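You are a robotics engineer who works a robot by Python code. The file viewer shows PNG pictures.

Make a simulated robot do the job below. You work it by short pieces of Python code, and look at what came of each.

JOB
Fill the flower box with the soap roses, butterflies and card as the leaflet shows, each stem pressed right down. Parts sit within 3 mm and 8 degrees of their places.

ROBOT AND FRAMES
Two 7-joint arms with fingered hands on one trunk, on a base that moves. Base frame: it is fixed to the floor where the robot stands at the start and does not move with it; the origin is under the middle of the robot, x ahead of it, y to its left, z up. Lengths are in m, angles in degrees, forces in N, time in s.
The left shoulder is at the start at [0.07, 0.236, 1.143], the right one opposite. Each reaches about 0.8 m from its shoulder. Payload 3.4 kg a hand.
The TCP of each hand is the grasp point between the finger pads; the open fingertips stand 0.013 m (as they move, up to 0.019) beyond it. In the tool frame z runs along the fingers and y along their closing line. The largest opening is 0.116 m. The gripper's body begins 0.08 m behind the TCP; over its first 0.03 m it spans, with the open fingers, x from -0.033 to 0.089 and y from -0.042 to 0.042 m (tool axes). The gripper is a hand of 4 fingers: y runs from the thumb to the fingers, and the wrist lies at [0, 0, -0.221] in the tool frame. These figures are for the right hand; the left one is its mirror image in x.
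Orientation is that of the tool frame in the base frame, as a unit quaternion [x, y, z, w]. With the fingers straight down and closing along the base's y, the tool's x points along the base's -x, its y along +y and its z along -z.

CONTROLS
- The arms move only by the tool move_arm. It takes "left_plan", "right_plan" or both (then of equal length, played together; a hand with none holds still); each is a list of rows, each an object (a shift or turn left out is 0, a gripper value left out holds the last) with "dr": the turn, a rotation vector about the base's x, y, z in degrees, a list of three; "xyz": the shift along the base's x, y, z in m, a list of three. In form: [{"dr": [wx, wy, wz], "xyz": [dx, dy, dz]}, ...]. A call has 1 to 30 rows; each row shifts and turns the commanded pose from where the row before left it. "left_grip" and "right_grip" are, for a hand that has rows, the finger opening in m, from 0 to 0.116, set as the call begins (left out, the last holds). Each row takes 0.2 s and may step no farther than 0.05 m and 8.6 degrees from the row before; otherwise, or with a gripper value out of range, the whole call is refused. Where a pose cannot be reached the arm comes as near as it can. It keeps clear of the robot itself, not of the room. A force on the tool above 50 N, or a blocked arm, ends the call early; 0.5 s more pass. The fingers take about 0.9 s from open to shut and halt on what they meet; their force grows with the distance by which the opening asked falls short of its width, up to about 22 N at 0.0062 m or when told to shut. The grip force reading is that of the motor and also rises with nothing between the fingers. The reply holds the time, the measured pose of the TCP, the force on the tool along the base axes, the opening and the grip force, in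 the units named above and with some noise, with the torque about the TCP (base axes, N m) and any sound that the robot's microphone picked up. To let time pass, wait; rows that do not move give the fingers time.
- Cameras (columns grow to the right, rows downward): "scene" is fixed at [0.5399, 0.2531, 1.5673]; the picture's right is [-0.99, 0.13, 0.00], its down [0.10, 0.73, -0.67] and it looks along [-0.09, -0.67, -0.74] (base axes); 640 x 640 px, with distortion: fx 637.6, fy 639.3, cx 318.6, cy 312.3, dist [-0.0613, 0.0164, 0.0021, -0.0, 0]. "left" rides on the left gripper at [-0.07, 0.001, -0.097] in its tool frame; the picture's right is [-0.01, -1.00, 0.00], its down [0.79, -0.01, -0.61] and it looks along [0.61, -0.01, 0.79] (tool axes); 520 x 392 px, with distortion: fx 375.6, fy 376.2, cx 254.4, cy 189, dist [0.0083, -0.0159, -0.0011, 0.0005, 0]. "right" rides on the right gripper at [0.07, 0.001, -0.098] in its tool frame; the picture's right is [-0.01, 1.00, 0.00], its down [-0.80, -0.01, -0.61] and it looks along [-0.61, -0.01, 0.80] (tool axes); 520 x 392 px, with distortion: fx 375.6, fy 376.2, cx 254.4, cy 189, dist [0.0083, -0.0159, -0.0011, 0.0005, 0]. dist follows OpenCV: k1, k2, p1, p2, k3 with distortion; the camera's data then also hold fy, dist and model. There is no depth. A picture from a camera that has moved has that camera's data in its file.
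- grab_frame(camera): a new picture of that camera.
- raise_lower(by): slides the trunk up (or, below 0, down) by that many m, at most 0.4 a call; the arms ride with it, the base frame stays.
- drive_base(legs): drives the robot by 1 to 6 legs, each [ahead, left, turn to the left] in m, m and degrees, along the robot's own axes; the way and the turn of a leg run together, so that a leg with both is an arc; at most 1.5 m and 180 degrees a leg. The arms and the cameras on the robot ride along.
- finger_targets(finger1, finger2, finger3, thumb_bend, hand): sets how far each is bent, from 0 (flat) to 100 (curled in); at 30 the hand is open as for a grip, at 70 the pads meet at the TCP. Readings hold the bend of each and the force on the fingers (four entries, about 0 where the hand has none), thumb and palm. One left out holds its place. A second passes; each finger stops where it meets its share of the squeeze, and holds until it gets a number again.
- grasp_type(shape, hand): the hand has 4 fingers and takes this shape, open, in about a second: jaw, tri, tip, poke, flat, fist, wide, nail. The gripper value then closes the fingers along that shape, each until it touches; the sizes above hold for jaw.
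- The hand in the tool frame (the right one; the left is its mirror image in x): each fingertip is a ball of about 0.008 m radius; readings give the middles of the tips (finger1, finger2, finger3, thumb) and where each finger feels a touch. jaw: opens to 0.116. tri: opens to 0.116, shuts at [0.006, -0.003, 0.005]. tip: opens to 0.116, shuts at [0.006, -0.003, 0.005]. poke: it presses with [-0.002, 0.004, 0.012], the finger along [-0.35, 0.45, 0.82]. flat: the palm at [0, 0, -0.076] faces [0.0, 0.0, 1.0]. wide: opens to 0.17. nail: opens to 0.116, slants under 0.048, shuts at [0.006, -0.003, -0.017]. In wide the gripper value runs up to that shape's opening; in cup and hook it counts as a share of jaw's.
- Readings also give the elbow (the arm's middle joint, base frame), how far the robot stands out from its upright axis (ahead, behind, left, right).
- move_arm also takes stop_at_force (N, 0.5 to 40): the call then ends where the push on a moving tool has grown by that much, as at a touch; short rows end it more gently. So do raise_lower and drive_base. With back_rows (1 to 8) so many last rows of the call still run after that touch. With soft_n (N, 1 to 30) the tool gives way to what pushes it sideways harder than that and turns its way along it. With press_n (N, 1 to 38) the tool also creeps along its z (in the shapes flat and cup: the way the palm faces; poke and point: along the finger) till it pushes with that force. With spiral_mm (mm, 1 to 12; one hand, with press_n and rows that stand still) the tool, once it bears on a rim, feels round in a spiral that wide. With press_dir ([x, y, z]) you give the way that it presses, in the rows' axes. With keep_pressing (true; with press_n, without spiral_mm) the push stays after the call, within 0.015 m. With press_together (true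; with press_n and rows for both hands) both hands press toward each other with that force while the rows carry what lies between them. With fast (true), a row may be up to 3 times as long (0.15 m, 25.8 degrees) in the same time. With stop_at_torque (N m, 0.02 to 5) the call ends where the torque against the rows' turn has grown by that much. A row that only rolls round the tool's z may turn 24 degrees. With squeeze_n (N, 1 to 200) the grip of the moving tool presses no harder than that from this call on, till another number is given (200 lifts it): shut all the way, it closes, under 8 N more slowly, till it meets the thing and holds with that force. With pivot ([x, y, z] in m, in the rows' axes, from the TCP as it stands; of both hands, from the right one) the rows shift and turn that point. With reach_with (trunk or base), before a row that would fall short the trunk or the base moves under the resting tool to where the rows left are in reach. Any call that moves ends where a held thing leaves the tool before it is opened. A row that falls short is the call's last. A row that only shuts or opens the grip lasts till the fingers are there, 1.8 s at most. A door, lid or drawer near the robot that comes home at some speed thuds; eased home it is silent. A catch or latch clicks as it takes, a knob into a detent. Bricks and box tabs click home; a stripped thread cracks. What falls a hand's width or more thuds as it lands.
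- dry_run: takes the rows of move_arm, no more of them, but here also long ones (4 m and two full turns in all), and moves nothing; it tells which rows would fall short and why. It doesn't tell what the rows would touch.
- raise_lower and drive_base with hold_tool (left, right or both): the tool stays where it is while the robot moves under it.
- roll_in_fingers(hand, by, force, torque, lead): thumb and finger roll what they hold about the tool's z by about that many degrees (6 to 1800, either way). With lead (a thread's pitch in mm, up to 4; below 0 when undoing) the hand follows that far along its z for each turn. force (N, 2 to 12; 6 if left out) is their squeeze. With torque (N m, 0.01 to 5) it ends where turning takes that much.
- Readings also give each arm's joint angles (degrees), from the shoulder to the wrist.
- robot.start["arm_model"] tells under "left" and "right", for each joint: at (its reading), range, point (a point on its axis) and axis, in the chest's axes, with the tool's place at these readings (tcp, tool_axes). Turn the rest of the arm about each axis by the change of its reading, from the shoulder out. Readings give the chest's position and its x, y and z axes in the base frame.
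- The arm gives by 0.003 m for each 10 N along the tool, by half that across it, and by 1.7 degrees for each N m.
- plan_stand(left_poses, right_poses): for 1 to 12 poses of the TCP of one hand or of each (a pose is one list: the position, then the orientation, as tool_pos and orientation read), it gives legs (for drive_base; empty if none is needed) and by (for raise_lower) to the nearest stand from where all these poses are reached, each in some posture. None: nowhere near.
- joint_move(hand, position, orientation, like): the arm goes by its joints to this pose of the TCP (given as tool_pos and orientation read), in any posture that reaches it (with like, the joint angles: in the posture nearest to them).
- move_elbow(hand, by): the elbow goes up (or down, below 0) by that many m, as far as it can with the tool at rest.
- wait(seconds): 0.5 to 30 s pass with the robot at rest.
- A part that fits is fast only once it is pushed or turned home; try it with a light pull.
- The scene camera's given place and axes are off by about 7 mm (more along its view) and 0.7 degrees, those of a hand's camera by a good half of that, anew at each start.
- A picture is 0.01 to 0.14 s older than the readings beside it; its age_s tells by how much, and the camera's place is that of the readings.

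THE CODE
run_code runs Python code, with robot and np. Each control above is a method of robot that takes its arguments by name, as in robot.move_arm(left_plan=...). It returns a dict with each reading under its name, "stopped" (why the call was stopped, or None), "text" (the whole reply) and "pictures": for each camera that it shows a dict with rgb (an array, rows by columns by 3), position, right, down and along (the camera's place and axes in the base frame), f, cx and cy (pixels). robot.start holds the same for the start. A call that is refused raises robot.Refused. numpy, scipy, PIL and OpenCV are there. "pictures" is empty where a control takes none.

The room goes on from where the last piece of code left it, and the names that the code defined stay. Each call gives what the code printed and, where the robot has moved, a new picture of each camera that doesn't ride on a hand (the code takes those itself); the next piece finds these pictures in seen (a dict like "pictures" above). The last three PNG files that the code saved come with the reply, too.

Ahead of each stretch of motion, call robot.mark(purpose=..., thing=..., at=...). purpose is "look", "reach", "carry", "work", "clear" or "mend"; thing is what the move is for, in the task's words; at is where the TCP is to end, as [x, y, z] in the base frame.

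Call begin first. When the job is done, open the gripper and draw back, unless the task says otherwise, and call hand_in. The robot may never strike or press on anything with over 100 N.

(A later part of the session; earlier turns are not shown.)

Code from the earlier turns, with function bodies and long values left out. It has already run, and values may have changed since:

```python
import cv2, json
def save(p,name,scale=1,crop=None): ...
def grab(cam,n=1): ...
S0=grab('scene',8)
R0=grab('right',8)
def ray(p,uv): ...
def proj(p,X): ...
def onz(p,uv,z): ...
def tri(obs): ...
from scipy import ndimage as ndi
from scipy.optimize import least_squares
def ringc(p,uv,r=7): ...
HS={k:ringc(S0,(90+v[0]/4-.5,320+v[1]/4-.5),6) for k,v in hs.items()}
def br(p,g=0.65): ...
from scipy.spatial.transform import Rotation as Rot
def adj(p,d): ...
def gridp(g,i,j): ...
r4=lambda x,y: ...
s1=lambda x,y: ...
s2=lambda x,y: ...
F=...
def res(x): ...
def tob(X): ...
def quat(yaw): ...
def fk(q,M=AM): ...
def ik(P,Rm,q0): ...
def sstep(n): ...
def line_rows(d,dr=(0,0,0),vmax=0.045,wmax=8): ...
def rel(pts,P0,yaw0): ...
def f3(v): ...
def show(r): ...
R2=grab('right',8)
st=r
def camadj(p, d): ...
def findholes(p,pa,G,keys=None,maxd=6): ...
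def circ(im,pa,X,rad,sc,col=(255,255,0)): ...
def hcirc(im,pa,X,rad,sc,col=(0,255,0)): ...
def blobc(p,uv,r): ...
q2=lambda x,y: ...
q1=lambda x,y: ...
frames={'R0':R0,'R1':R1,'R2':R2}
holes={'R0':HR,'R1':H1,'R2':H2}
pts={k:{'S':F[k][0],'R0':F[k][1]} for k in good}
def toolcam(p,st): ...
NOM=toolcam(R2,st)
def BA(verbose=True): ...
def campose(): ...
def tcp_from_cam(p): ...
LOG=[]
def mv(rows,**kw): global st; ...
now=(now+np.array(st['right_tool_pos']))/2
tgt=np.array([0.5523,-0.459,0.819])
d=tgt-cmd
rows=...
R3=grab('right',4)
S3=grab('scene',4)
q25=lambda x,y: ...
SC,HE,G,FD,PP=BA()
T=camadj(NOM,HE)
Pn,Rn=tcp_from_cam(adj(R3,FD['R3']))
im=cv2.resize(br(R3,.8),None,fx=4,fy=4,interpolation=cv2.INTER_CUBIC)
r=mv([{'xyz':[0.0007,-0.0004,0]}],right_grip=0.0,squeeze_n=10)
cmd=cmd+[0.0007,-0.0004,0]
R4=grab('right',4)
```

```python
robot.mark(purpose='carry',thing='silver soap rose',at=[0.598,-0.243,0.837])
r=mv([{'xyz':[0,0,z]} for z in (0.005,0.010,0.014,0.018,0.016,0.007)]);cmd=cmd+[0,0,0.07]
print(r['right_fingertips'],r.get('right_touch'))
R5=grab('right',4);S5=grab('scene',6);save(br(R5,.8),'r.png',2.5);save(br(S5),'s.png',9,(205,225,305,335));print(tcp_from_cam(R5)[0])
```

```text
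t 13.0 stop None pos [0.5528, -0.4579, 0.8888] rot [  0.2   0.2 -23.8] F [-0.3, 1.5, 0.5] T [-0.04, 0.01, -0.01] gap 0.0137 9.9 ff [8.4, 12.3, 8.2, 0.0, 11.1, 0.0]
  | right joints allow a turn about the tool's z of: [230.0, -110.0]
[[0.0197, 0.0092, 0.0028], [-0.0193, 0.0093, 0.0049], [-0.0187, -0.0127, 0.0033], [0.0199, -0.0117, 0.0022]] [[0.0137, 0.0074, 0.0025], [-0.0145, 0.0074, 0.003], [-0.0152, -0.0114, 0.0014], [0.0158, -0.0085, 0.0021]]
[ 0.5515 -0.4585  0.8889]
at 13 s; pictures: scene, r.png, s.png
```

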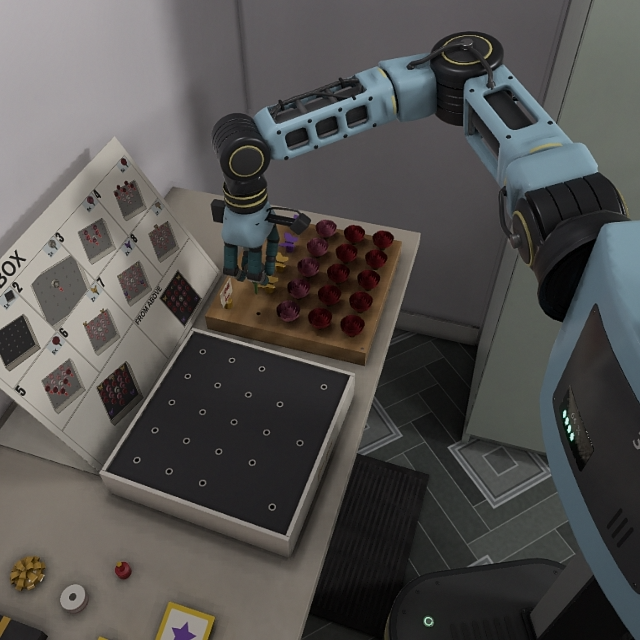

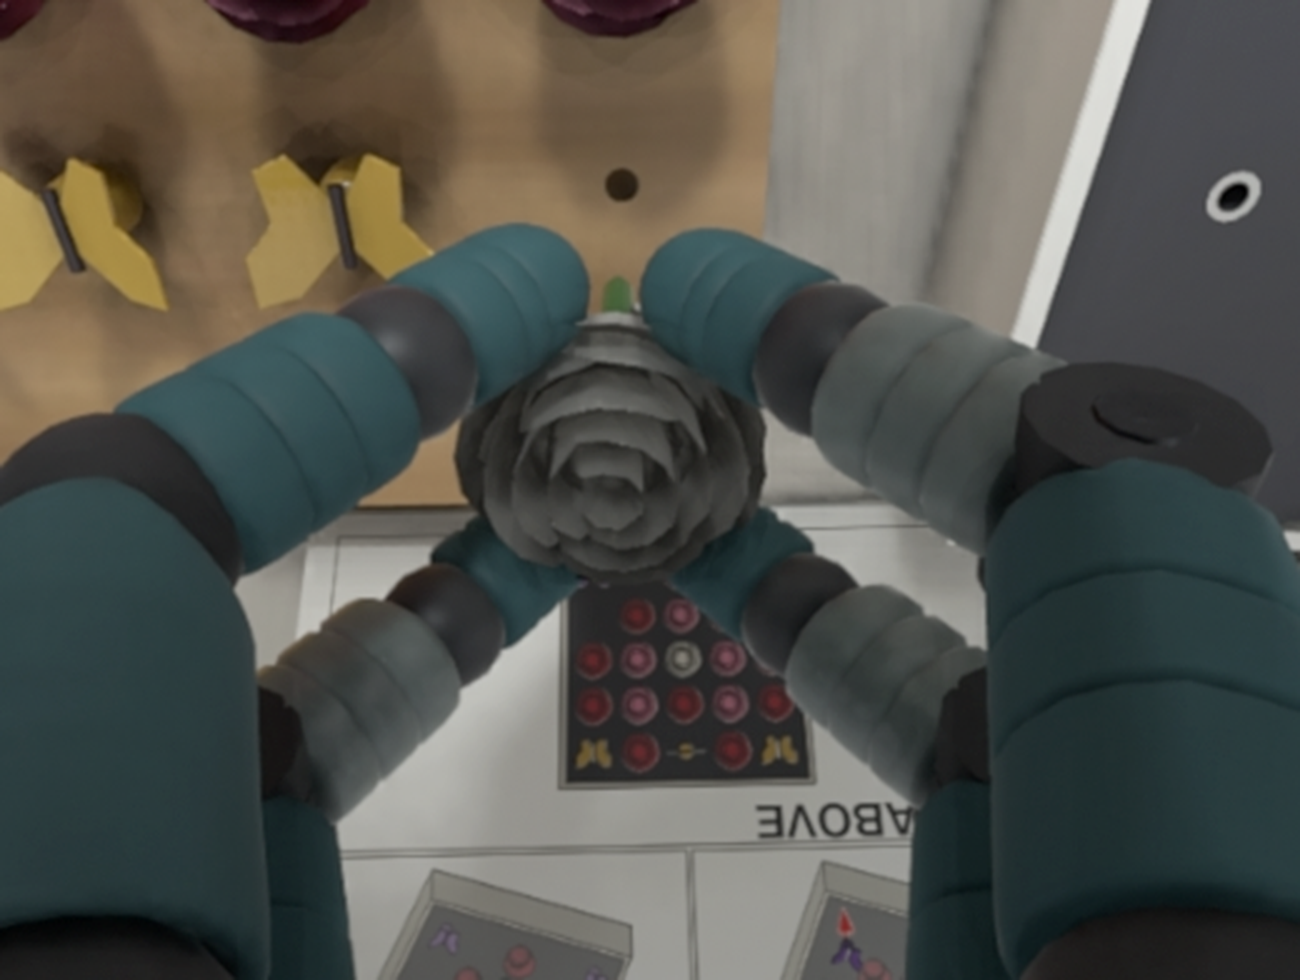

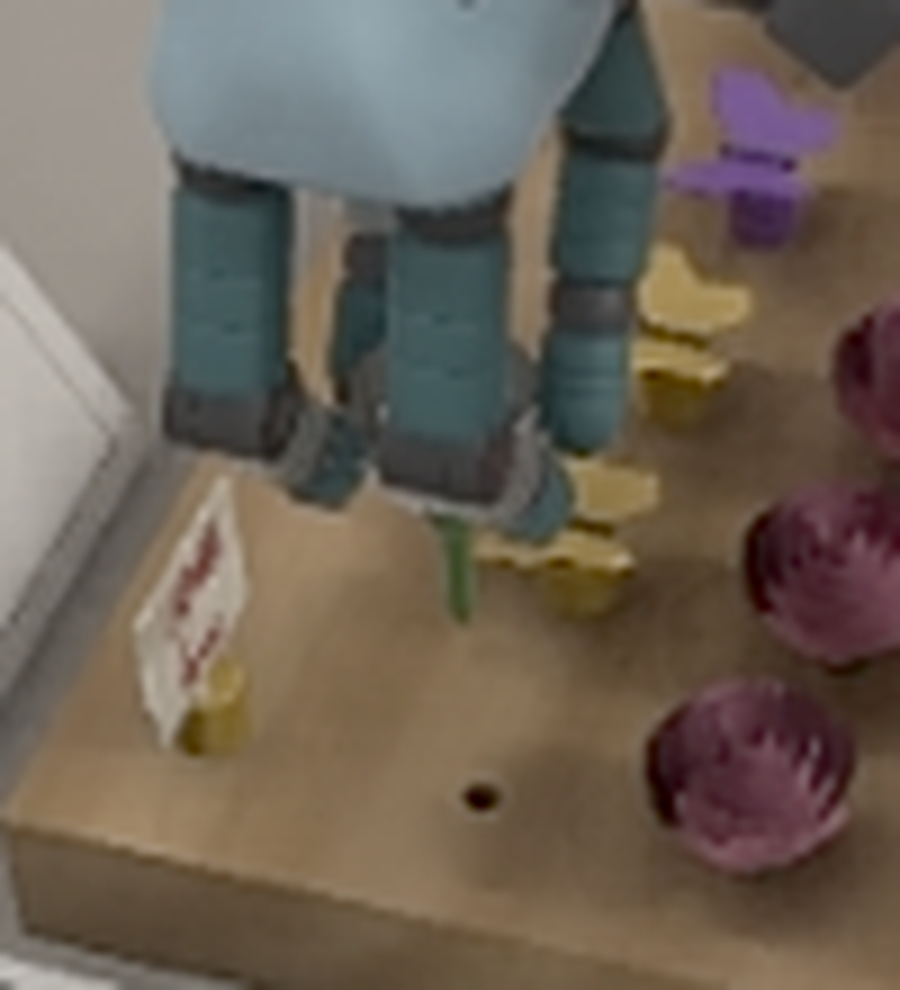

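```python
frames['R5']=R5;holes['R5']=findholes(R5,camadj(R5,HE),G)
print(holes['R5'])
s9=lambda x,y:np.array([205+x/9-.5,225+y/9-.5])
def darkc(p,uv,r):
    q={'rgb':255-p['rgb']};return blobc(q,uv,r)
pts['bh10']={'S':darkc(S5,s9(481,797),3.5),'R5':darkc(R5,q25(622,185),10)}
pts['plan c']['R5']=blobc(R5,q25(683,658),8.5)
pts['stem']={'S':s9(462,624),'R5':q25(617,279)}
SC,HE,G,FD,PP=BA();Sa=adj(S0,SC)
print(PP['bh10'],PP['stem'])
Pn,Rn=tcp_from_cam(adj(R5,FD['R5']));print(Pn,Rn.T@(PP['stem']-Pn))
T=camadj(NOM,HE)
for z in (-0.009,-0.002): print(z,onz(T,q25(611,503),z),onz(T,q25(455,455),z),onz(T,q25(766,455),z))
for z in (0.044,0.046,0.048): print(z,onz(T,q25(617,279),z))
print('hole dia',33/2.5/375.6*0.197,'stem dia',28/2.5/375.6*0.15)
```

```text
{(1, 4): array([493.0544,  77.9857])}
cost 37.922932970676065 244
scene [-0.0044 -0.0038  0.0019  0.001  -0.0079  0.0038] 
HE [-0.0011  0.0004  0.0021  0.0064  0.0029  0.0124] [0.0005 0.0004 0.0011 0.0022 0.003  0.0036] 
G [ 0.5979 -0.2433  0.8137 -0.4707  0.0489] -26.966402633461435 [0.0013 0.0008 0.0014 0.004  0.0001]
[[-0.      0.0002  0.0003  0.0019  0.001   0.0003]
 [-0.0005  0.0001 -0.0001  0.0004  0.0023  0.0013]
 [-0.0002 -0.0003 -0.0006 -0.0007  0.0003 -0.0011]
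 [ 0.0003 -0.0002  0.0007 -0.0013 -0.0014 -0.0022]
 [ 0.0005  0.0002 -0.0002  0.0007 -0.0008  0.0012]]
[ 0.5521 -0.4592  0.7939] [ 0.5518 -0.46    0.8392]
[ 0.5521 -0.4582  0.8888] [-0.0006 -0.002   0.0496]
-0.009 [-0.002  -0.0023 -0.009 ] [ 0.0056 -0.02   -0.009 ] [ 0.0046  0.0158 -0.009 ]
-0.002 [-0.0076 -0.0026 -0.002 ] [ 0.0006 -0.0217 -0.002 ] [-0.0005  0.017  -0.002 ]
0.044 [ 0.002  -0.0018  0.044 ]
0.046 [ 0.0011 -0.0019  0.046 ]
0.048 [ 0.0001 -0.0019  0.048 ]
hole dia 0.00692332268370607 stem dia 0.004472843450479233
at 13 s; pictures: none, as the robot has not moved
```

```python
def path_rows(way,dyaw=0,rad=0.03,vmax=0.22,acc=0.35,yaw_span=(0.1,0.85),v0=0.0,v1=0.0,zones=None):
    way=[np.array(w,float) for w in way];P=[way[0]]
    rads=rad if np.ndim(rad) else [rad]*len(way)
    for i in range(1,len(way)-1):
        a,b,c=way[i-1],way[i],way[i+1];la,lc=np.linalg.norm(a-b),np.linalg.norm(c-b)
        rr=rads[i-1];ra,rc=(rr if np.ndim(rr) else (rr,rr))
        ra=min(ra,la*(1 if i==1 else .5));rc=min(rc,lc*(1 if i==len(way)-2 else .5))
        p0=b+(a-b)/la*ra;p2=b+(c-b)/lc*rc
        P+=list(np.linspace(P[-1],p0,40)[1:]);t=np.linspace(0,1,40)[1:,None];P+=list((1-t)**2*p0+2*t*(1-t)*b+t*t*p2)
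    P+=list(np.linspace(P[-1],way[-1],60)[1:]);P=np.array(P)
    s=np.r_[0,np.cumsum(np.linalg.norm(np.diff(P,axis=0),axis=1))];L=s[-1]
    S=np.linspace(0,L,600);Q=np.stack([np.interp(S,s,P[:,k]) for k in range(3)],1);ds=S[1]
    Tn=np.gradient(ndi.gaussian_filter1d(Q,3,axis=0,mode='nearest'),axis=0);Tn/=np.linalg.norm(Tn,axis=1,keepdims=True)+1e-12
    kap=np.linalg.norm(np.gradient(Tn,axis=0),axis=1)/ds
    v=np.minimum(vmax,np.sqrt(0.6/np.maximum(kap,1e-6)));v[0]=max(v0,.008);v[-1]=max(v1,.008)
    for (s0,s1_,vv) in (zones or []):
        s0=s0 if s0>=0 else L+s0; s1_=s1_ if s1_>0 else L+s1_
        v[(S>=s0)&(S<=s1_)]=np.minimum(v[(S>=s0)&(S<=s1_)],vv)
    for i in range(1,600): v[i]=min(v[i],np.sqrt(v[i-1]**2+2*acc*ds))
    for i in range(598,-1,-1): v[i]=min(v[i],np.sqrt(v[i+1]**2+2*acc*ds))
    t=np.r_[0,np.cumsum(2*ds/(v[1:]+v[:-1]))];n=max(1,int(np.ceil(t[-1]/0.2)))
    while True:
        tt=np.linspace(0,t[-1],n+1);ss=np.interp(tt,t,S);W=np.stack([np.interp(ss,S,Q[:,k]) for k in range(3)],1)
        u=np.clip((tt/t[-1]-yaw_span[0])/(yaw_span[1]-yaw_span[0]),0,1);yw=dyaw*(u*u*(3-2*u))
        if np.abs(np.diff(yw)).max()<=8.3: break
        n+=1
    return [{'xyz':f3(d),'dr':[0,0,float(w)]} for d,w in zip(np.diff(W,axis=0),np.diff(yw))]
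def Rtool(yaw): return Rot.from_quat(quat(yaw)).as_matrix()
def here(p=None):
    p=p or campose();a,Rt=tcp_from_cam(p);return (a+np.array(st['right_tool_pos']))/2
tip=Rn.T@(PP['stem']-Pn)
BY=np.degrees(G[3])
cmd=Pn.copy()
tgt=gridp(G,2,2)+[0,0,0.007]-Rtool(BY)@tip;print(tgt)
rows=path_rows([cmd,[tgt[0],tgt[1],cmd[2]],tgt],dyaw=BY+23.8,rad=[(0.06,0.014)]);print(len(rows))
r=mv(rows);cmd=tgt;cyaw=BY
R6=grab('right',4);S6=grab('scene',6);save(br(R6,.8),'r.png',2.5);save(br(S6),'s.png',9,(185,340,285,450));print(tcp_from_cam(R6)[0],r['right_joint angles'])
```

```text
[ 0.5982 -0.2413  0.8703]
9
t 16.3 stop None pos [0.6, -0.2397, 0.8704] rot [ -0.    0.1 -27.1] F [-0.2, 0.2, 0.9] T [-0.01, -0.02, 0.03] gap 0.0128 10.1 ff [8.3, 13.4, 9.8, 0.0, 13.8, 0.1]
  | right joints allow a turn about the tool's z of: [190.0, -150.0]
[ 0.5994 -0.2413  0.869 ] [-51.0, 135.3, 31.2, 108.7, 110.2, -56.2, -19.4]
at 16 s; pictures: scene, r.png, s.png
```

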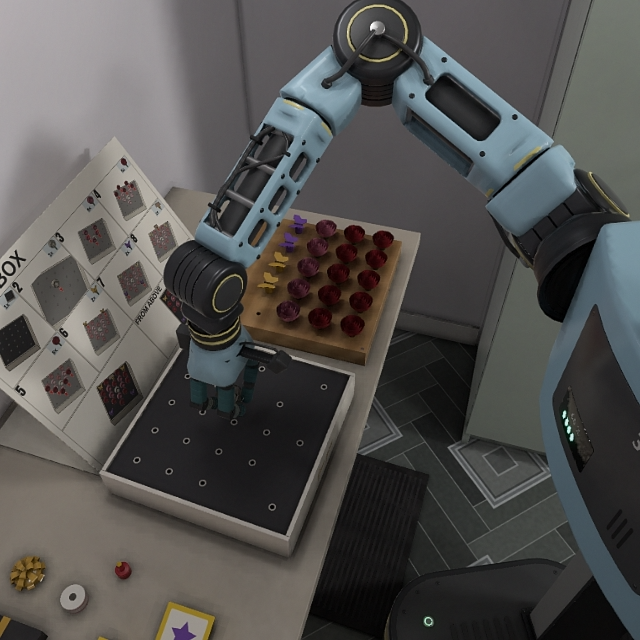

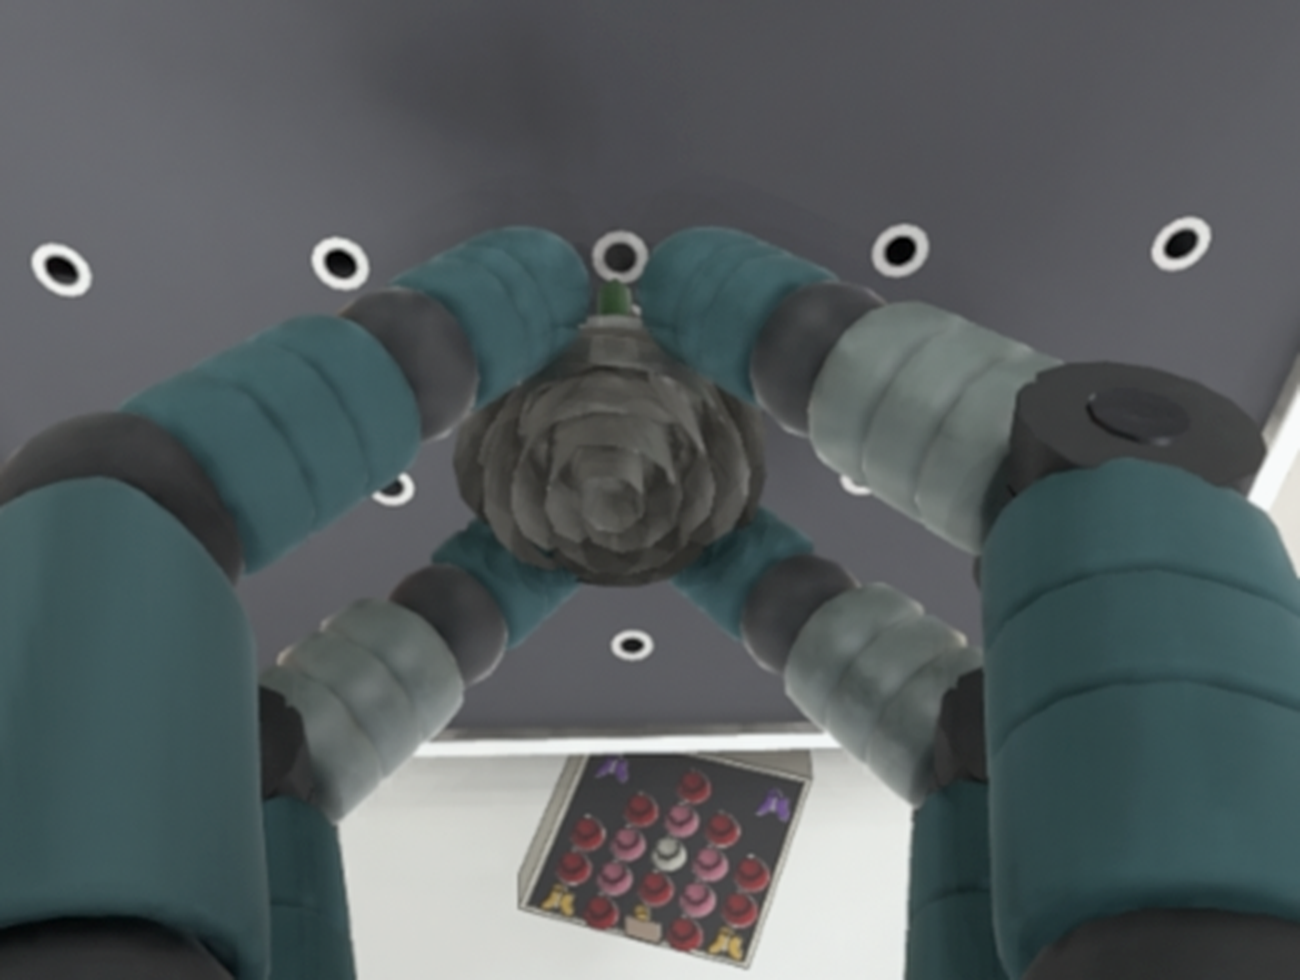

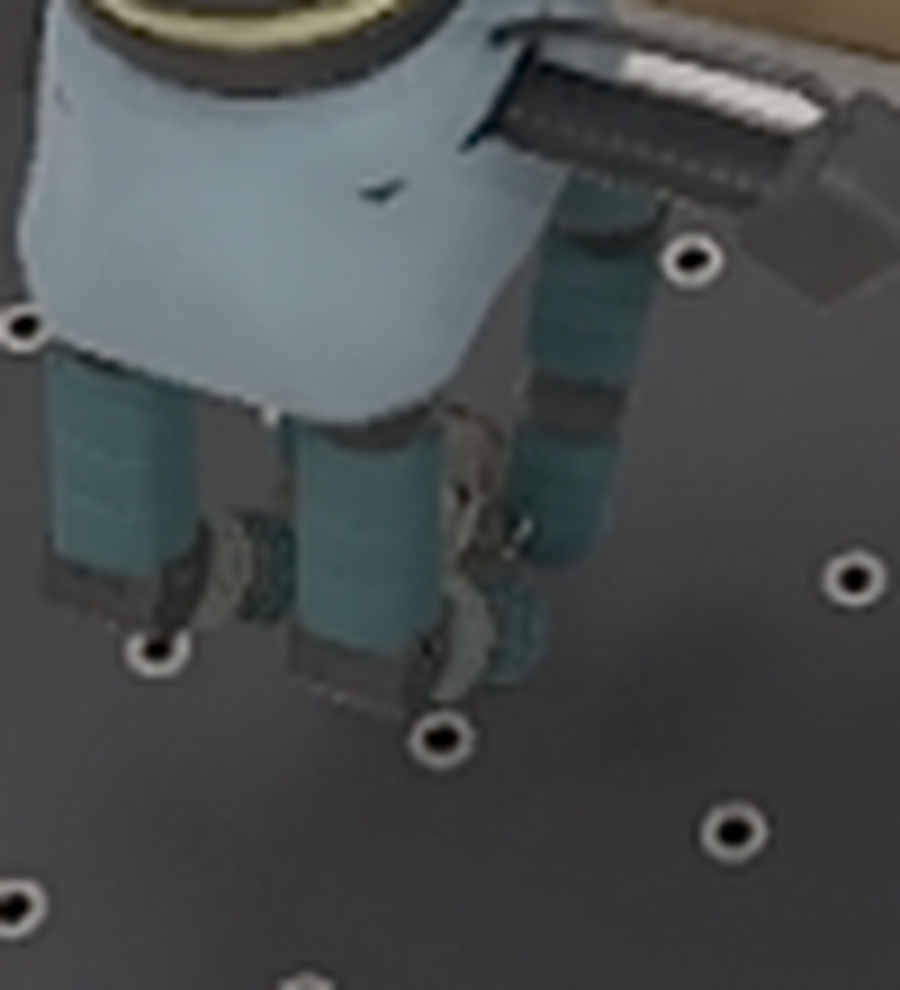

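```python
def rect(p,pa,X,half=0.012,res=0.0002,ang=None):
    n=int(round(half/res));a=np.arange(-n,n+1)*res;gx,gy=np.meshgrid(a,a)
    ang=G[3] if ang is None else ang;ea=np.array([np.cos(ang),np.sin(ang),0]);eb=np.array([-np.sin(ang),np.cos(ang),0])
    W=X+(-gy)[...,None]*ea+(-gx)[...,None]*eb   # picture up = ahead, picture right = robot's right
    uv=proj(pa,W.reshape(-1,3)).reshape(2*n+1,2*n+1,2).astype(np.float32)
    return cv2.remap(p['rgb'],uv[...,0],uv[...,1],cv2.INTER_CUBIC,borderMode=cv2.BORDER_CONSTANT),W
def subpix(m):
    y,x=np.unravel_index(np.argmax(m),m.shape)
    if not(0<x<m.shape[1]-1 and 0<y<m.shape[0]-1): return x,y,-1
    dx=.5*(m[y,x-1]-m[y,x+1])/(m[y,x-1]-2*m[y,x]+m[y,x+1]);dy=.5*(m[y-1,x]-m[y+1,x])/(m[y-1,x]-2*m[y,x]+m[y+1,x])
    return x+dx,y+dy,m[y,x]
_a=np.arange(-30,31)*0.0002;_r=np.hypot(*np.meshgrid(_a,_a))
RT=ndi.gaussian_filter(np.where(_r<0.0028,0.05,np.where(_r<0.005,1.0,0.35)),2).astype(np.float32)
def holes_in(p,pa,thr=0.85):
    out={};sc={}
    for k in HS:
        X=gridp(G,*k)
        if (X-pa['position'])@pa['along']<0.05: continue
        uv=proj(pa,X)
        if not(8<uv[0]<p['rgb'].shape[1]-8 and 8<uv[1]<p['rgb'].shape[0]-8): continue
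        im,W=rect(p,pa,X,0.011)
        m=cv2.matchTemplate(im.min(2).astype(np.float32),RT,cv2.TM_CCOEFF_NORMED);x_,y_,s=subpix(m)
        if s>thr:
            w=np.array([ndi.map_coordinates(W[...,c],[[y_+30],[x_+30]],order=1)[0] for c in range(3)]);out[k]=proj(pa,w);sc[k]=round(float(s),2)
    return out,sc
H6,sc=holes_in(R6,camadj(R6,HE));print(sc)
frames['R6']=R6;holes['R6']=H6
for n in ('R2','R5'): holes[n]=holes_in(frames[n],camadj(frames[n],HE))[0]
SC,HE,G,FD,PP=BA();Sa=adj(S0,SC);T=camadj(NOM,HE)
pa=camadj(adj(R6,FD['R6']),HE)
print({k:proj(pa,gridp(G,*k))-v for k,v in H6.items()})
Pn,Rn=tcp_from_cam(adj(R5,FD['R5']));tip=Rn.T@(PP['stem']-Pn);print('tip before',tip)
Pn,Rn=tcp_from_cam(adj(R6,FD['R6']));print(Pn,'hole in tool',Rn.T@(gridp(G,2,2)-Pn),'tip',onz(T,q25(614,282),tip[2]))
save(br(R6,.8),'r.png',10,(205,75,290,150))
```

```text
{(2, 4): 0.98, (2, 3): 0.97, (0, 2): 0.98, (2, 2): 0.93, (2, 1): 0.98, (2, 0): 0.97}
cost 39.93826068309862 262
scene [-0.003  -0.0015  0.003   0.0009 -0.0079  0.0026] 
HE [-0.0011  0.0004  0.0023  0.0063  0.0027  0.0132] [0.0004 0.0004 0.0011 0.0019 0.0022 0.0024] 
G [ 0.5989 -0.2428  0.8124 -0.4718  0.0491] -27.033663172100944 [0.0008 0.0006 0.0012 0.0026 0.0001]
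[[-0.0001  0.0003  0.0003  0.0018  0.0015  0.0001]
 [-0.0003  0.0001 -0.0002  0.0001  0.0022  0.0008]
 [-0.0001 -0.0003 -0.0011 -0.001   0.0002 -0.0009]
 [ 0.0002 -0.0001  0.0003 -0.001  -0.0008 -0.0021]
 [ 0.0006  0.0001 -0.0005  0.0005 -0.0004  0.0013]
 [-0.0001 -0.0001  0.001   0.0002 -0.0012  0.0002]]
{(2, 4): array([ 0.0385, -0.0797]), (2, 3): array([-0.0804, -0.0369]), (0, 2): array([0.1267, 0.0802]), (2, 2): array([-0.1195,  0.1033]), (2, 1): array([-0.0616, -0.0191]), (2, 0): array([0.1145, 0.0124])}
tip before [-0.0012 -0.002   0.0507]
[ 0.5994 -0.2413  0.8701] hole in tool [-0.0004 -0.0015  0.0576] tip [-0.0017 -0.0025  0.0507]
at 16 s; pictures: r.png
```

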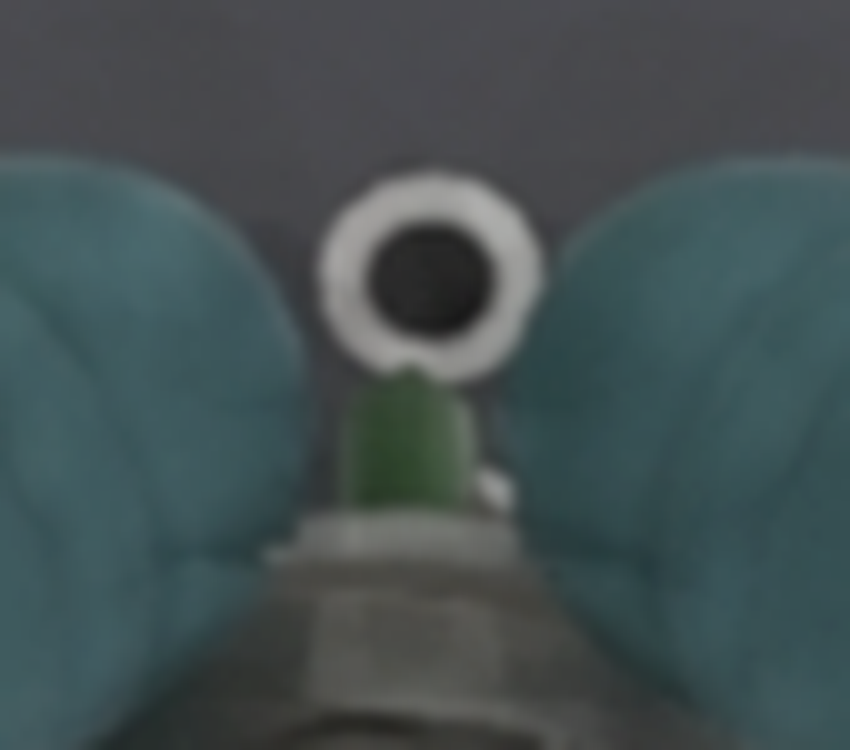

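```python
tip=onz(T,[245.5,111.2],0.0507)
d=gridp(G,2,2)-(Pn+Rn@tip);print(d)
robot.mark(purpose='work',thing='silver soap rose: press the stem down',at=[0.5985,-0.2405,0.838])
rows=[{'xyz':f3([d[0],d[1],-0.004])}]+[{'xyz':[0,0,-0.005]}]*6+[{'xyz':[0,0,-0.002]}]*2
r=mv(rows,stop_at_force=7)
print(r['right_fingertips'],r.get('right_touch'))
R7=grab('right',4);S7=grab('scene',6);save(br(R7,.8),'r.png',2.5);save(br(S7),'s.png',9,(185,340,285,450));print(tcp_from_cam(R7)[0])
```

```text
[-0.0003  0.0011 -0.0069]
t 19.0 stop stopped in row 9 (right hand): the force on the tool changed by as much as was asked; the commanded pose now lies on the row's line, as far along as the tool got pos [0.5992, -0.2382, 0.8341] rot [ -0.    0.1 -27.1] F [1.1, -1.3, 0.7] T [-0.01, 0.02, -0.02] gap 0.0128 9.7 ff [8.3, 13.7, 11.0, 0.1, 14.1, 0.0]
  | right joints allow a turn about the tool's z of: [190.0, -150.0] / heard: snap / stopped in row 9 (right hand): the force on the tool changed by as much as was asked; the commanded pose now lies on the row's line, as far along as the tool got
[[0.0197, 0.0092, 0.0028], [-0.0193, 0.0093, 0.0049], [-0.0187, -0.0127, 0.0033], [0.0187, -0.0112, 0.0028]] [[0.0138, 0.0069, 0.0031], [-0.0142, 0.0071, 0.0024], [-0.0146, -0.0104, 0.0032], [0.0156, -0.0082, 0.0021]]
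[ 0.5992 -0.2395  0.8345]
at 19 s; pictures: scene, r.png, s.png
```

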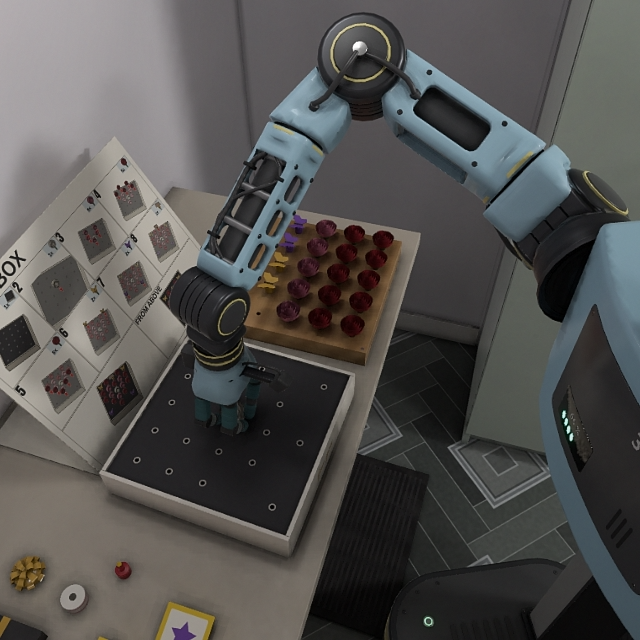

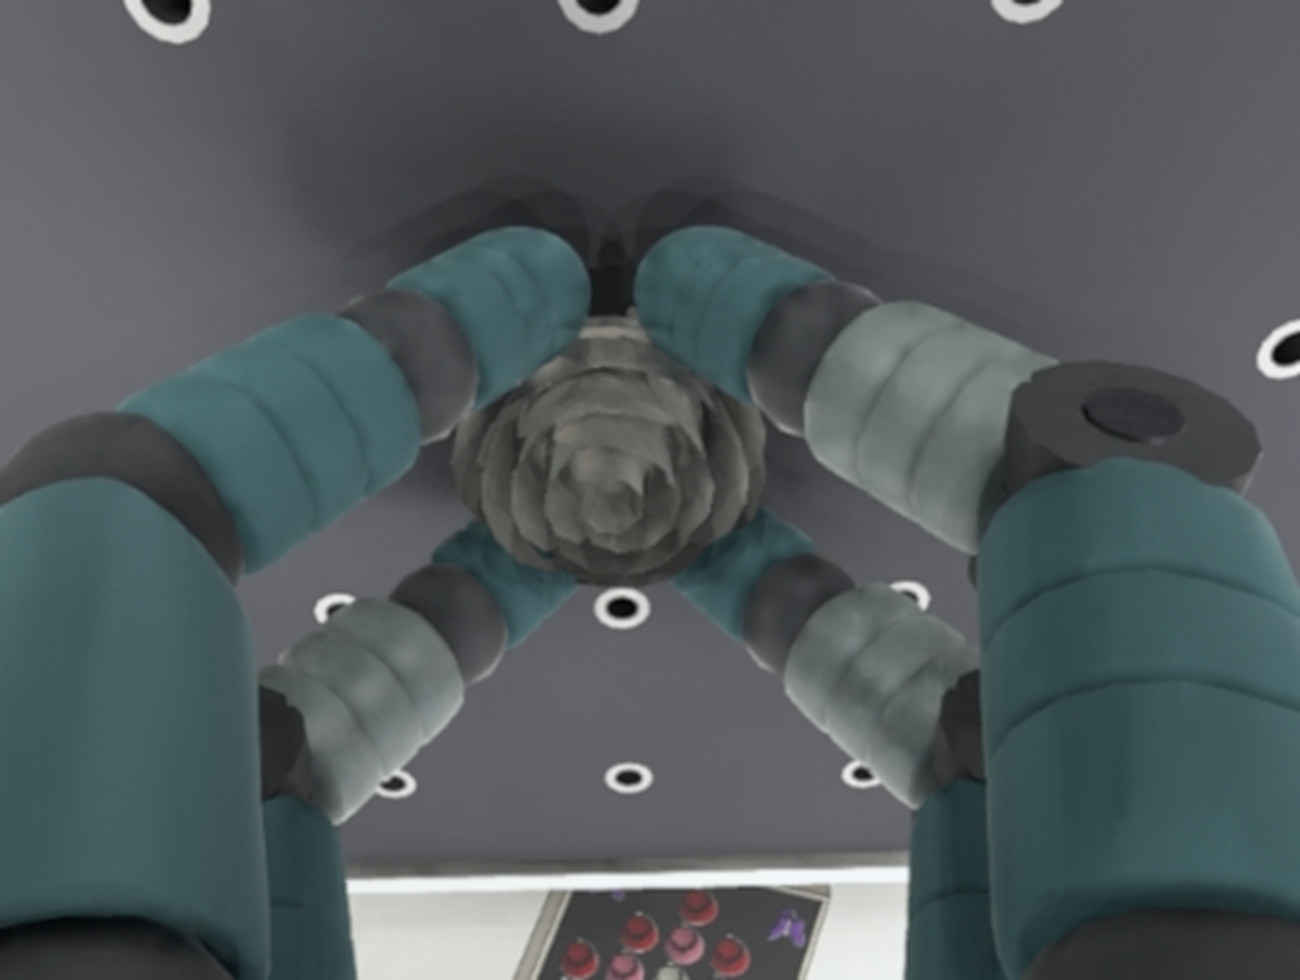

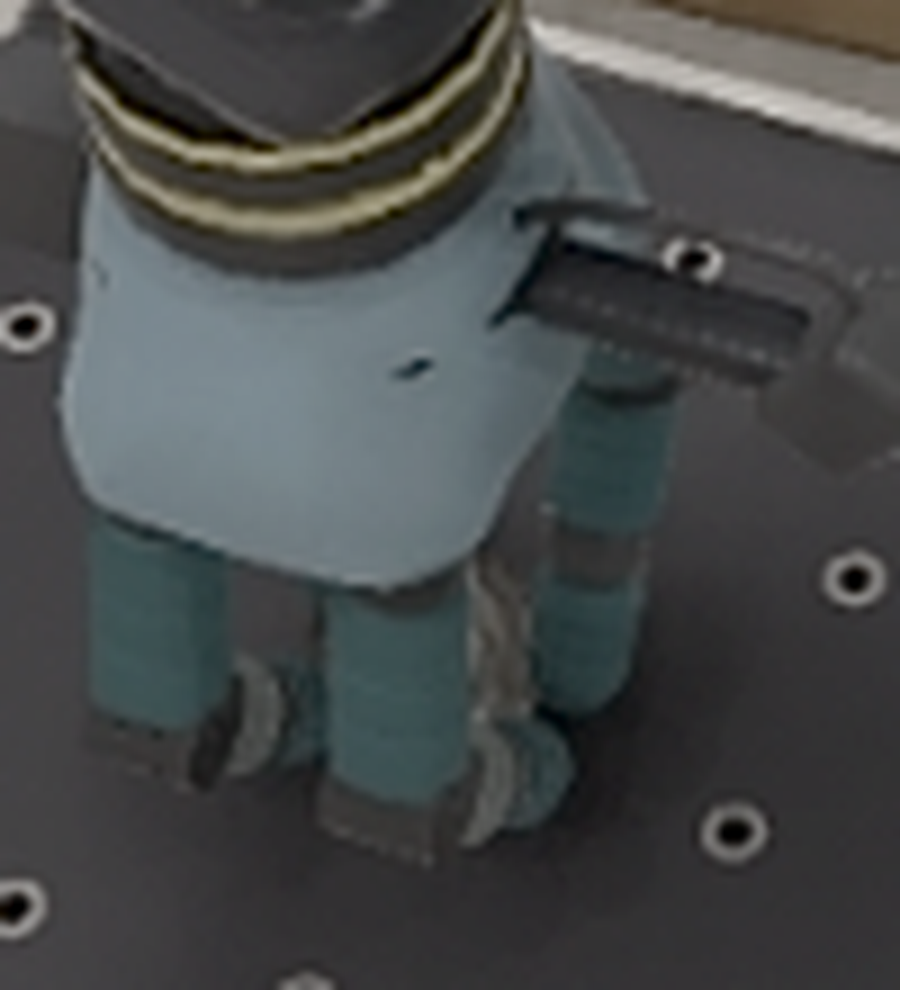

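```python
r=mv([{'xyz':[0,0,0]}]*3,press_n=9)
print(r['right_fingertips'],r.get('right_touch'))
R8=grab('right',4);save(br(R8,.8),'r.png',2.5);print(tcp_from_cam(R8)[0])
for n,p in(('R7',R7),('R8',R8)):
    H,sc=holes_in(p,camadj(p,HE));print(sc);frames[n]=p;holes[n]=H
SC,HE,G,FD,PP=BA(False);Sa=adj(S0,SC);T=camadj(NOM,HE);print(G,PP['bh10'])
for n in('R7','R8'): print(tcp_from_cam(adj(frames[n],FD[n]))[0])
```

```text
t 20.3 stop None pos [0.6007, -0.2384, 0.8338] rot [ -0.    0.1 -27.1] F [2.1, -3.4, 8.3] T [-0.01, 0.04, 0.05] gap 0.013 9.7 ff [8.2, 14.2, 12.0, 0.0, 13.8, 0.0]
  | right joints allow a turn about the tool's z of: [190.0, -150.0]
[[0.0197, 0.0092, 0.0028], [-0.0193, 0.0093, 0.0049], [-0.0187, -0.0127, 0.0033], [0.0187, -0.0112, 0.0028]] [[0.0139, 0.0059, 0.0013], [-0.0152, 0.0067, 0.0031], [-0.0153, -0.0119, 0.0018], [0.0146, -0.0094, 0.0021]]
[ 0.5984 -0.2395  0.8339]
{(0, 2): 0.98, (1, 2): 0.99}
{(0, 3): 0.85, (0, 2): 0.98, (1, 2): 0.98}
[ 0.5988 -0.2425  0.8125 -0.4713  0.0491] [ 0.5526 -0.4593  0.7924]
[ 0.5989 -0.2397  0.8343]
[ 0.5987 -0.2396  0.8337]
at 20 s; pictures: scene, r.png
```

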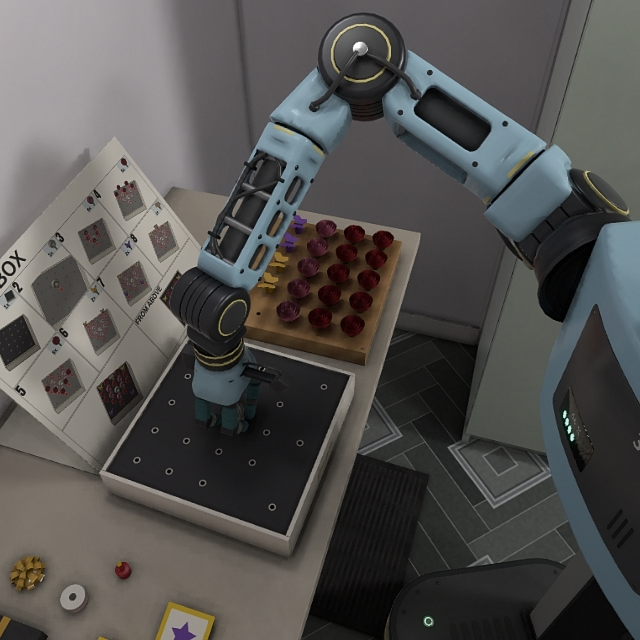

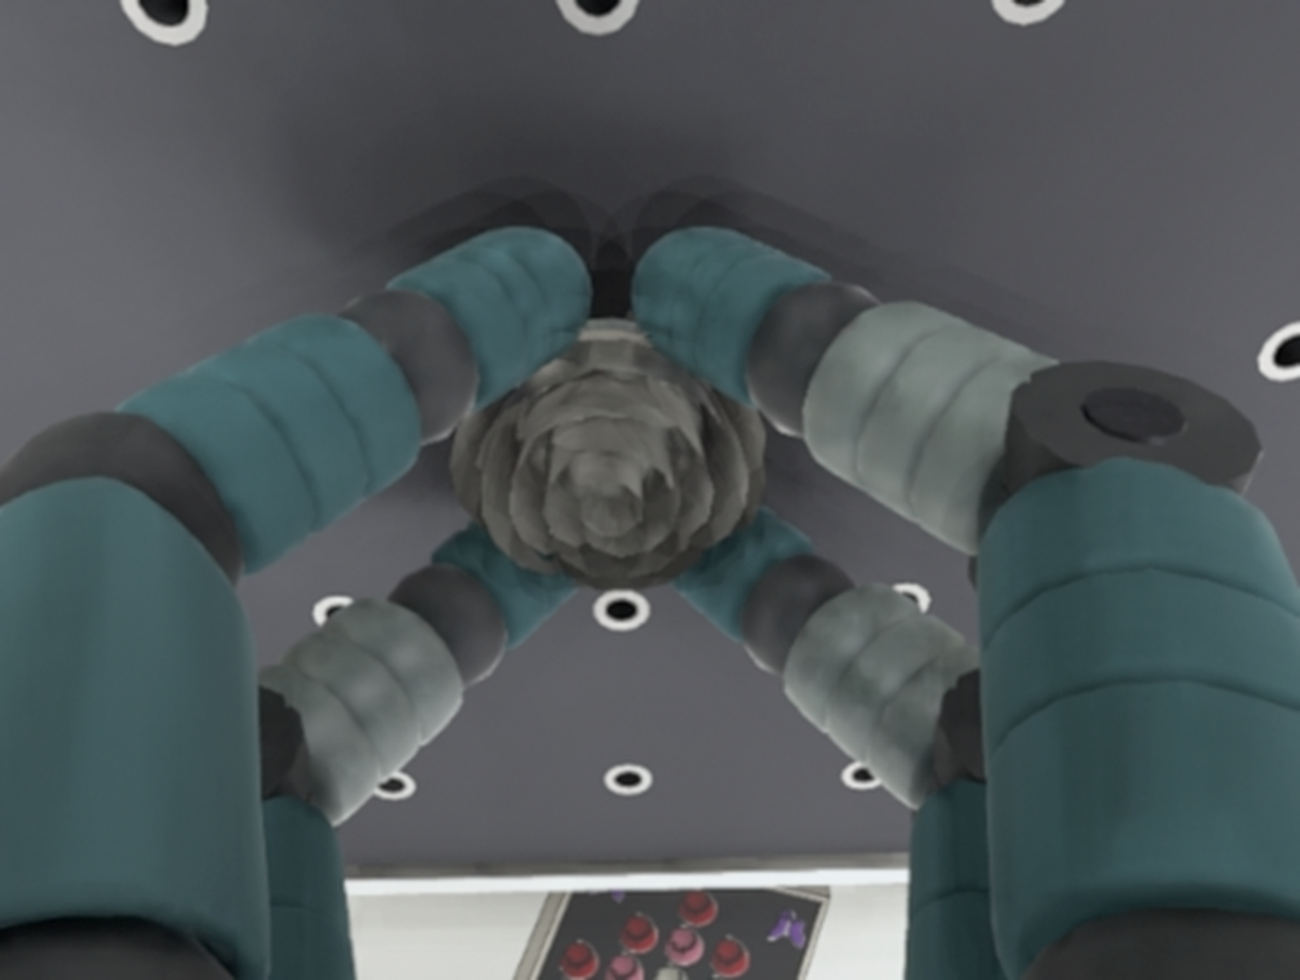

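```python
robot.mark(purpose='clear',thing='silver soap rose',at=[0.599,-0.240,0.836])
r=mv([{'xyz':[0,0,0.003]},{'xyz':[0,0,0.0]}],right_grip=0.027)
R9=grab('right',3);save(br(R9,.8),'r.png',2.5);print(tcp_from_cam(R9)[0])
# board grid
Ra=camadj(adj(R0,FD['R0']),HE)
sc_={(2,4):s2(263,128),(2,3):s2(178,312),(3,4):s2(546,180),(3,3):s2(467,372),(4,4):s2(833,235),(4,3):s2(763,428),(4,2):s2(688,635),(4,1):s2(610,857),
(4,0):F['red40'][0],(3,0):F['red30'][0],(3,1):F['red31'][0],(3,2):F['red32'][0],(2,0):F['pink0'][0],(2,1):F['pink1'][0],(2,2):F['pink2'][0],(1,0):F['silver'][0]}
rc_={(4,0):F['red40'][1],(3,0):F['red30'][1],(3,1):F['red31'][1],(3,2):F['red32'][1],(2,0):F['pink0'][1],(2,1):F['pink1'][1],(2,2):F['pink2'][1],(1,0):F['silver'][1],(2,3):r4(339,285)}
def boardp(B,i,j,z=None):
    c,s=np.cos(B[2]),np.sin(B[2]);a=(1-i)*B[3];b=-j*B[3]
    return np.array([B[0]+c*a-s*b,B[1]+s*a+c*b,ZB if z is None else z])
ZB=PP['bh10'][2]
def resb(x):
    o=[(x[:2]-PP['bh10'][:2])/.0003]
    for k,uv in sc_.items(): o.append((proj(Sa,boardp(x,*k,x[4]))-uv)/.4)
    for k,uv in rc_.items(): o.append((proj(Ra,boardp(x,*k,x[5]))-uv)/.7)
    return np.concatenate(o)
sb=least_squares(resb,[0.5526,-0.4593,np.radians(-24),0.053,0.82,0.82],x_scale=.001);BG=sb.x[:4].copy();print(sb.x,np.degrees(BG[2]),sb.cost);print(sb.fun.reshape(-1,2).round(1).tolist())
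for k in ('y1 body','y2 body','p1 body'): print(k,PP[k])
print([boardp(BG,1,j) for j in range(5)])
def onx(p,uv,x_): d=ray(p,uv);return p['position']+d*(x_-p['position'][0])/d[0]
print('distal joint',onx(T,q25(335,368),0.019),onx(T,q25(385,612),-0.019),'middle',onx(T,q25(70,500),0.019))
```

```text
t 21.3 stop None pos [0.599, -0.2388, 0.8351] rot [ -0.    0.1 -27.1] F [-0.4, 0.6, 0.1] T [-0.02, 0.03, -0.02] gap 0.0304 0.1 ff [0.0, 0.0, 0.1, 0.0, 0.0, 0.1]
  | right joints allow a turn about the tool's z of: [190.0, -150.0]
[ 0.5973 -0.239   0.8341]
[ 0.5522 -0.4594 -0.4244  0.0529  0.8185  0.8179] -24.314240066453838 8.879899719611997
[[-1.4, -0.5], [-0.0, -1.5], [-0.3, -0.6], [-0.3, -0.8], [-0.0, -1.1], [-0.2, -0.6], [-0.1, -0.2], [0.1, -0.1], [-0.3, -0.3], [-0.5, 1.8], [-0.3, 1.2], [-0.2, 0.7], [-0.3, -0.2], [0.3, 0.9], [0.0, -0.1], [0.1, 0.5], [-0.0, 0.4], [-0.7, 0.2], [-0.3, 0.2], [0.5, -0.1], [0.6, -0.4], [-0.1, 0.6], [0.0, 0.3], [0.7, 0.1], [-0.6, 0.5], [0.4, -0.4]]
y1 body [ 0.5307 -0.5067  0.8142]
y2 body [ 0.5089 -0.5556  0.8131]
p1 body [ 0.4872 -0.6033  0.8138]
[array([ 0.5522, -0.4594,  0.7924]), array([ 0.5304, -0.5076,  0.7924]), array([ 0.5086, -0.5559,  0.7924]), array([ 0.4868, -0.6041,  0.7924]), array([ 0.465 , -0.6523,  0.7924])]
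distal joint [ 0.019  -0.0302 -0.0119] [-0.019  -0.0324 -0.0094] middle [ 0.019  -0.0477 -0.0332]
at 21 s; pictures: scene, r.png
```

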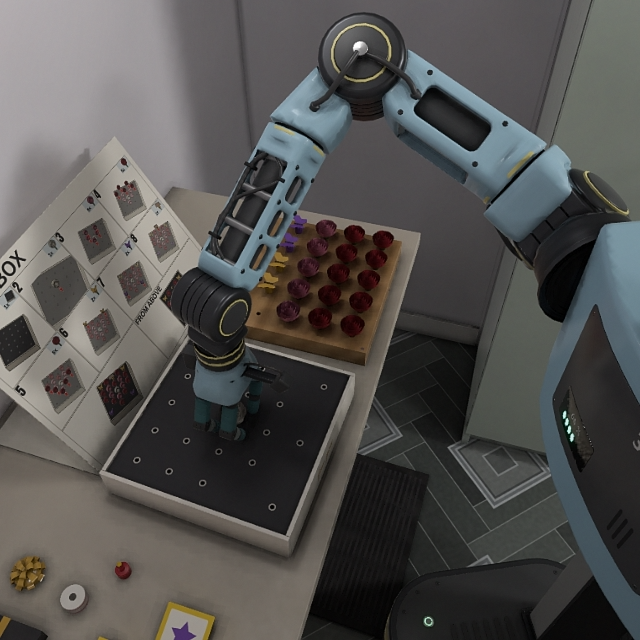

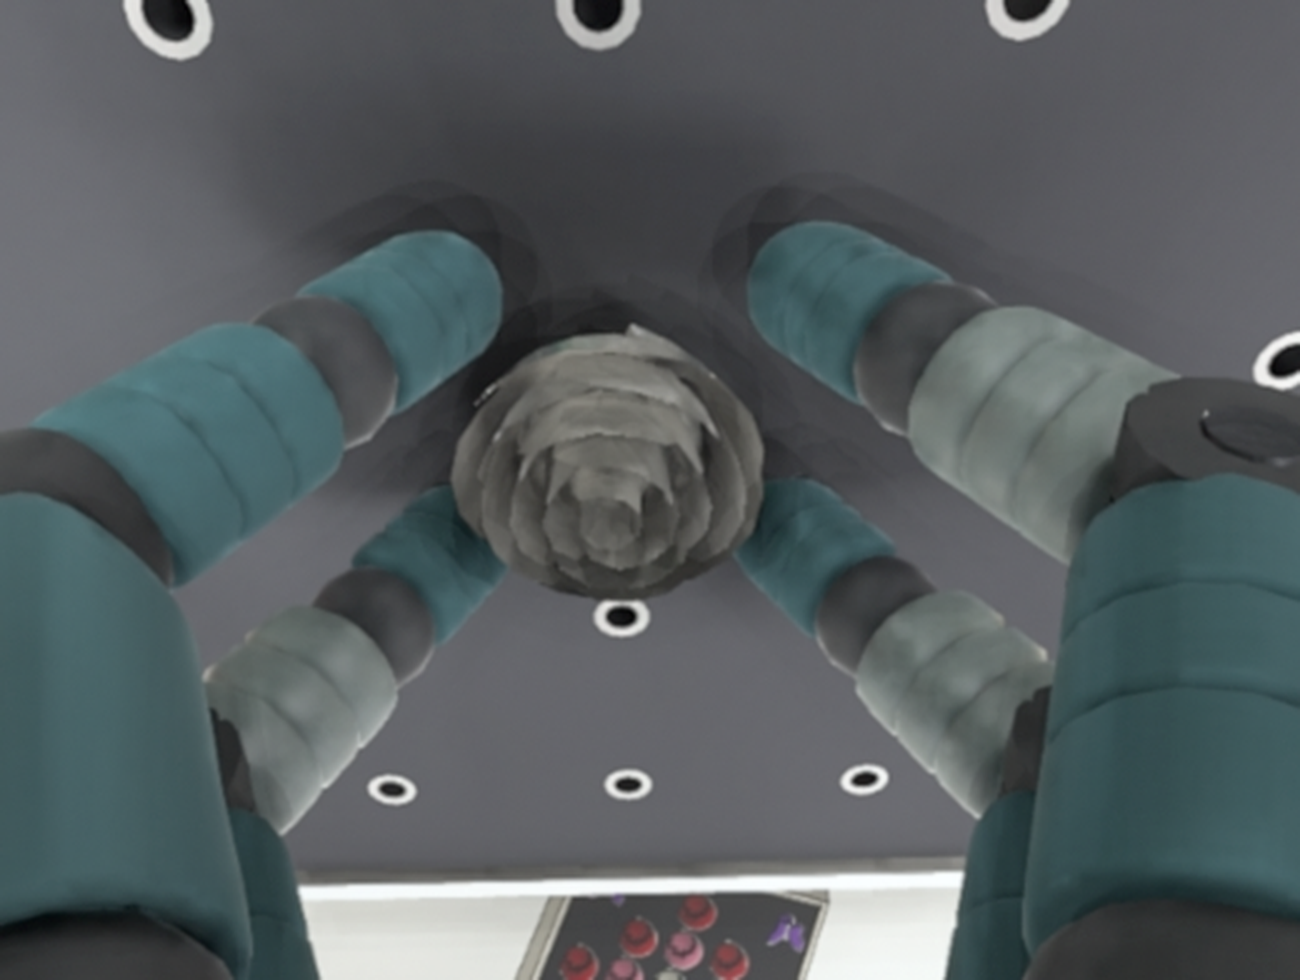

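```python
ZG=0.819
def yawnow(): 
    return float((Rot.from_quat(st['right_orientation'])*Rot.from_quat([0,1,0,0]).inv()).as_euler('xyz',degrees=True)[2])
def box_pose(p,prior=(0.0006,0.12),thr=0.85):
    H,sc=holes_in(p,camadj(p,HE),thr)
    if not H: return p,H
    f=lambda d:np.r_[d[:3]/prior[0],d[3:]/np.radians(prior[1]),((proj(camadj(adj(p,d),HE),[gridp(G,*k) for k in H])-np.array(list(H.values())))/.25).ravel()]
    s=least_squares(f,np.zeros(6),x_scale=.001,loss='soft_l1');return adj(p,s.x),H
def reach(src,name,zg=None,apex=0.885,grip=None):
    p=campose();a=(tcp_from_cam(box_pose(p)[0])[0]*2+np.array(st['right_tool_pos']))/3
    b=boardp(BG,*src,zg or ZG)
    robot.mark(purpose='reach',thing=name,at=f3(b))
    rows=path_rows([a,[a[0],a[1],apex],[b[0],b[1],apex-0.005],b],dyaw=np.degrees(BG[2])-yawnow(),rad=[(0.022,0.05),(0.05,0.028)],zones=[(-0.02,0,0.06)])
    print('rows',len(rows),'target',b)
    return mv(rows,**({'right_grip':grip} if grip is not None else {}))
def rose_mask(p,col):
    a=p['rgb'].astype(float);R,Gc,Bc=a[...,0],a[...,1],a[...,2]
    m=(R>Gc*1.35+3)&(Bc>Gc*0.85)
    return ndi.binary_fill_holes(ndi.binary_closing(m,iterations=2))
def rose_in_tool(p,z=0.0):
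    m=rose_mask(p,None);lab,n=ndi.label(ndi.binary_opening(m,iterations=3));l=lab[178,251]
    if l==0: return None
    mm=lab==l;c=max(cv2.findContours(mm.astype(np.uint8),cv2.RETR_EXTERNAL,cv2.CHAIN_APPROX_NONE)[0],key=len)[:,0,:].astype(float)
    W=onz(T,c,z)[:,:2];s=least_squares(lambda x:np.linalg.norm(W-x[:2],axis=1)-x[2],[0,0,.019],loss='soft_l1',f_scale=.0005)
    return s.x
r=reach((2,0),'pink soap rose 1')
Rp=grab('right',2);print(tcp_from_cam(Rp)[0],rose_in_tool(Rp),r['right_joint angles']);save(br(Rp,.8),'r.png',2)
```

```text
rows 12 target [ 0.504  -0.4376  0.819 ]
t 24.4 stop None pos [0.5041, -0.4376, 0.8186] rot [ -0.1   0.1 -24.7] F [0.7, -0.6, 0.3] T [0.01, -0.01, -0.01] gap 0.0271 0.0 ff [0.0, 0.1, 0.1, 0.1, 0.0, 0.0]
  | right joints allow a turn about the tool's z of: [220.0, -120.0]
[ 0.5034 -0.4392  0.8192] [0.0003 0.0022 0.0196] [0.8, 102.7, -28.0, 111.0, 93.0, -60.4, -48.4]
at 24 s; pictures: scene, r.png
```

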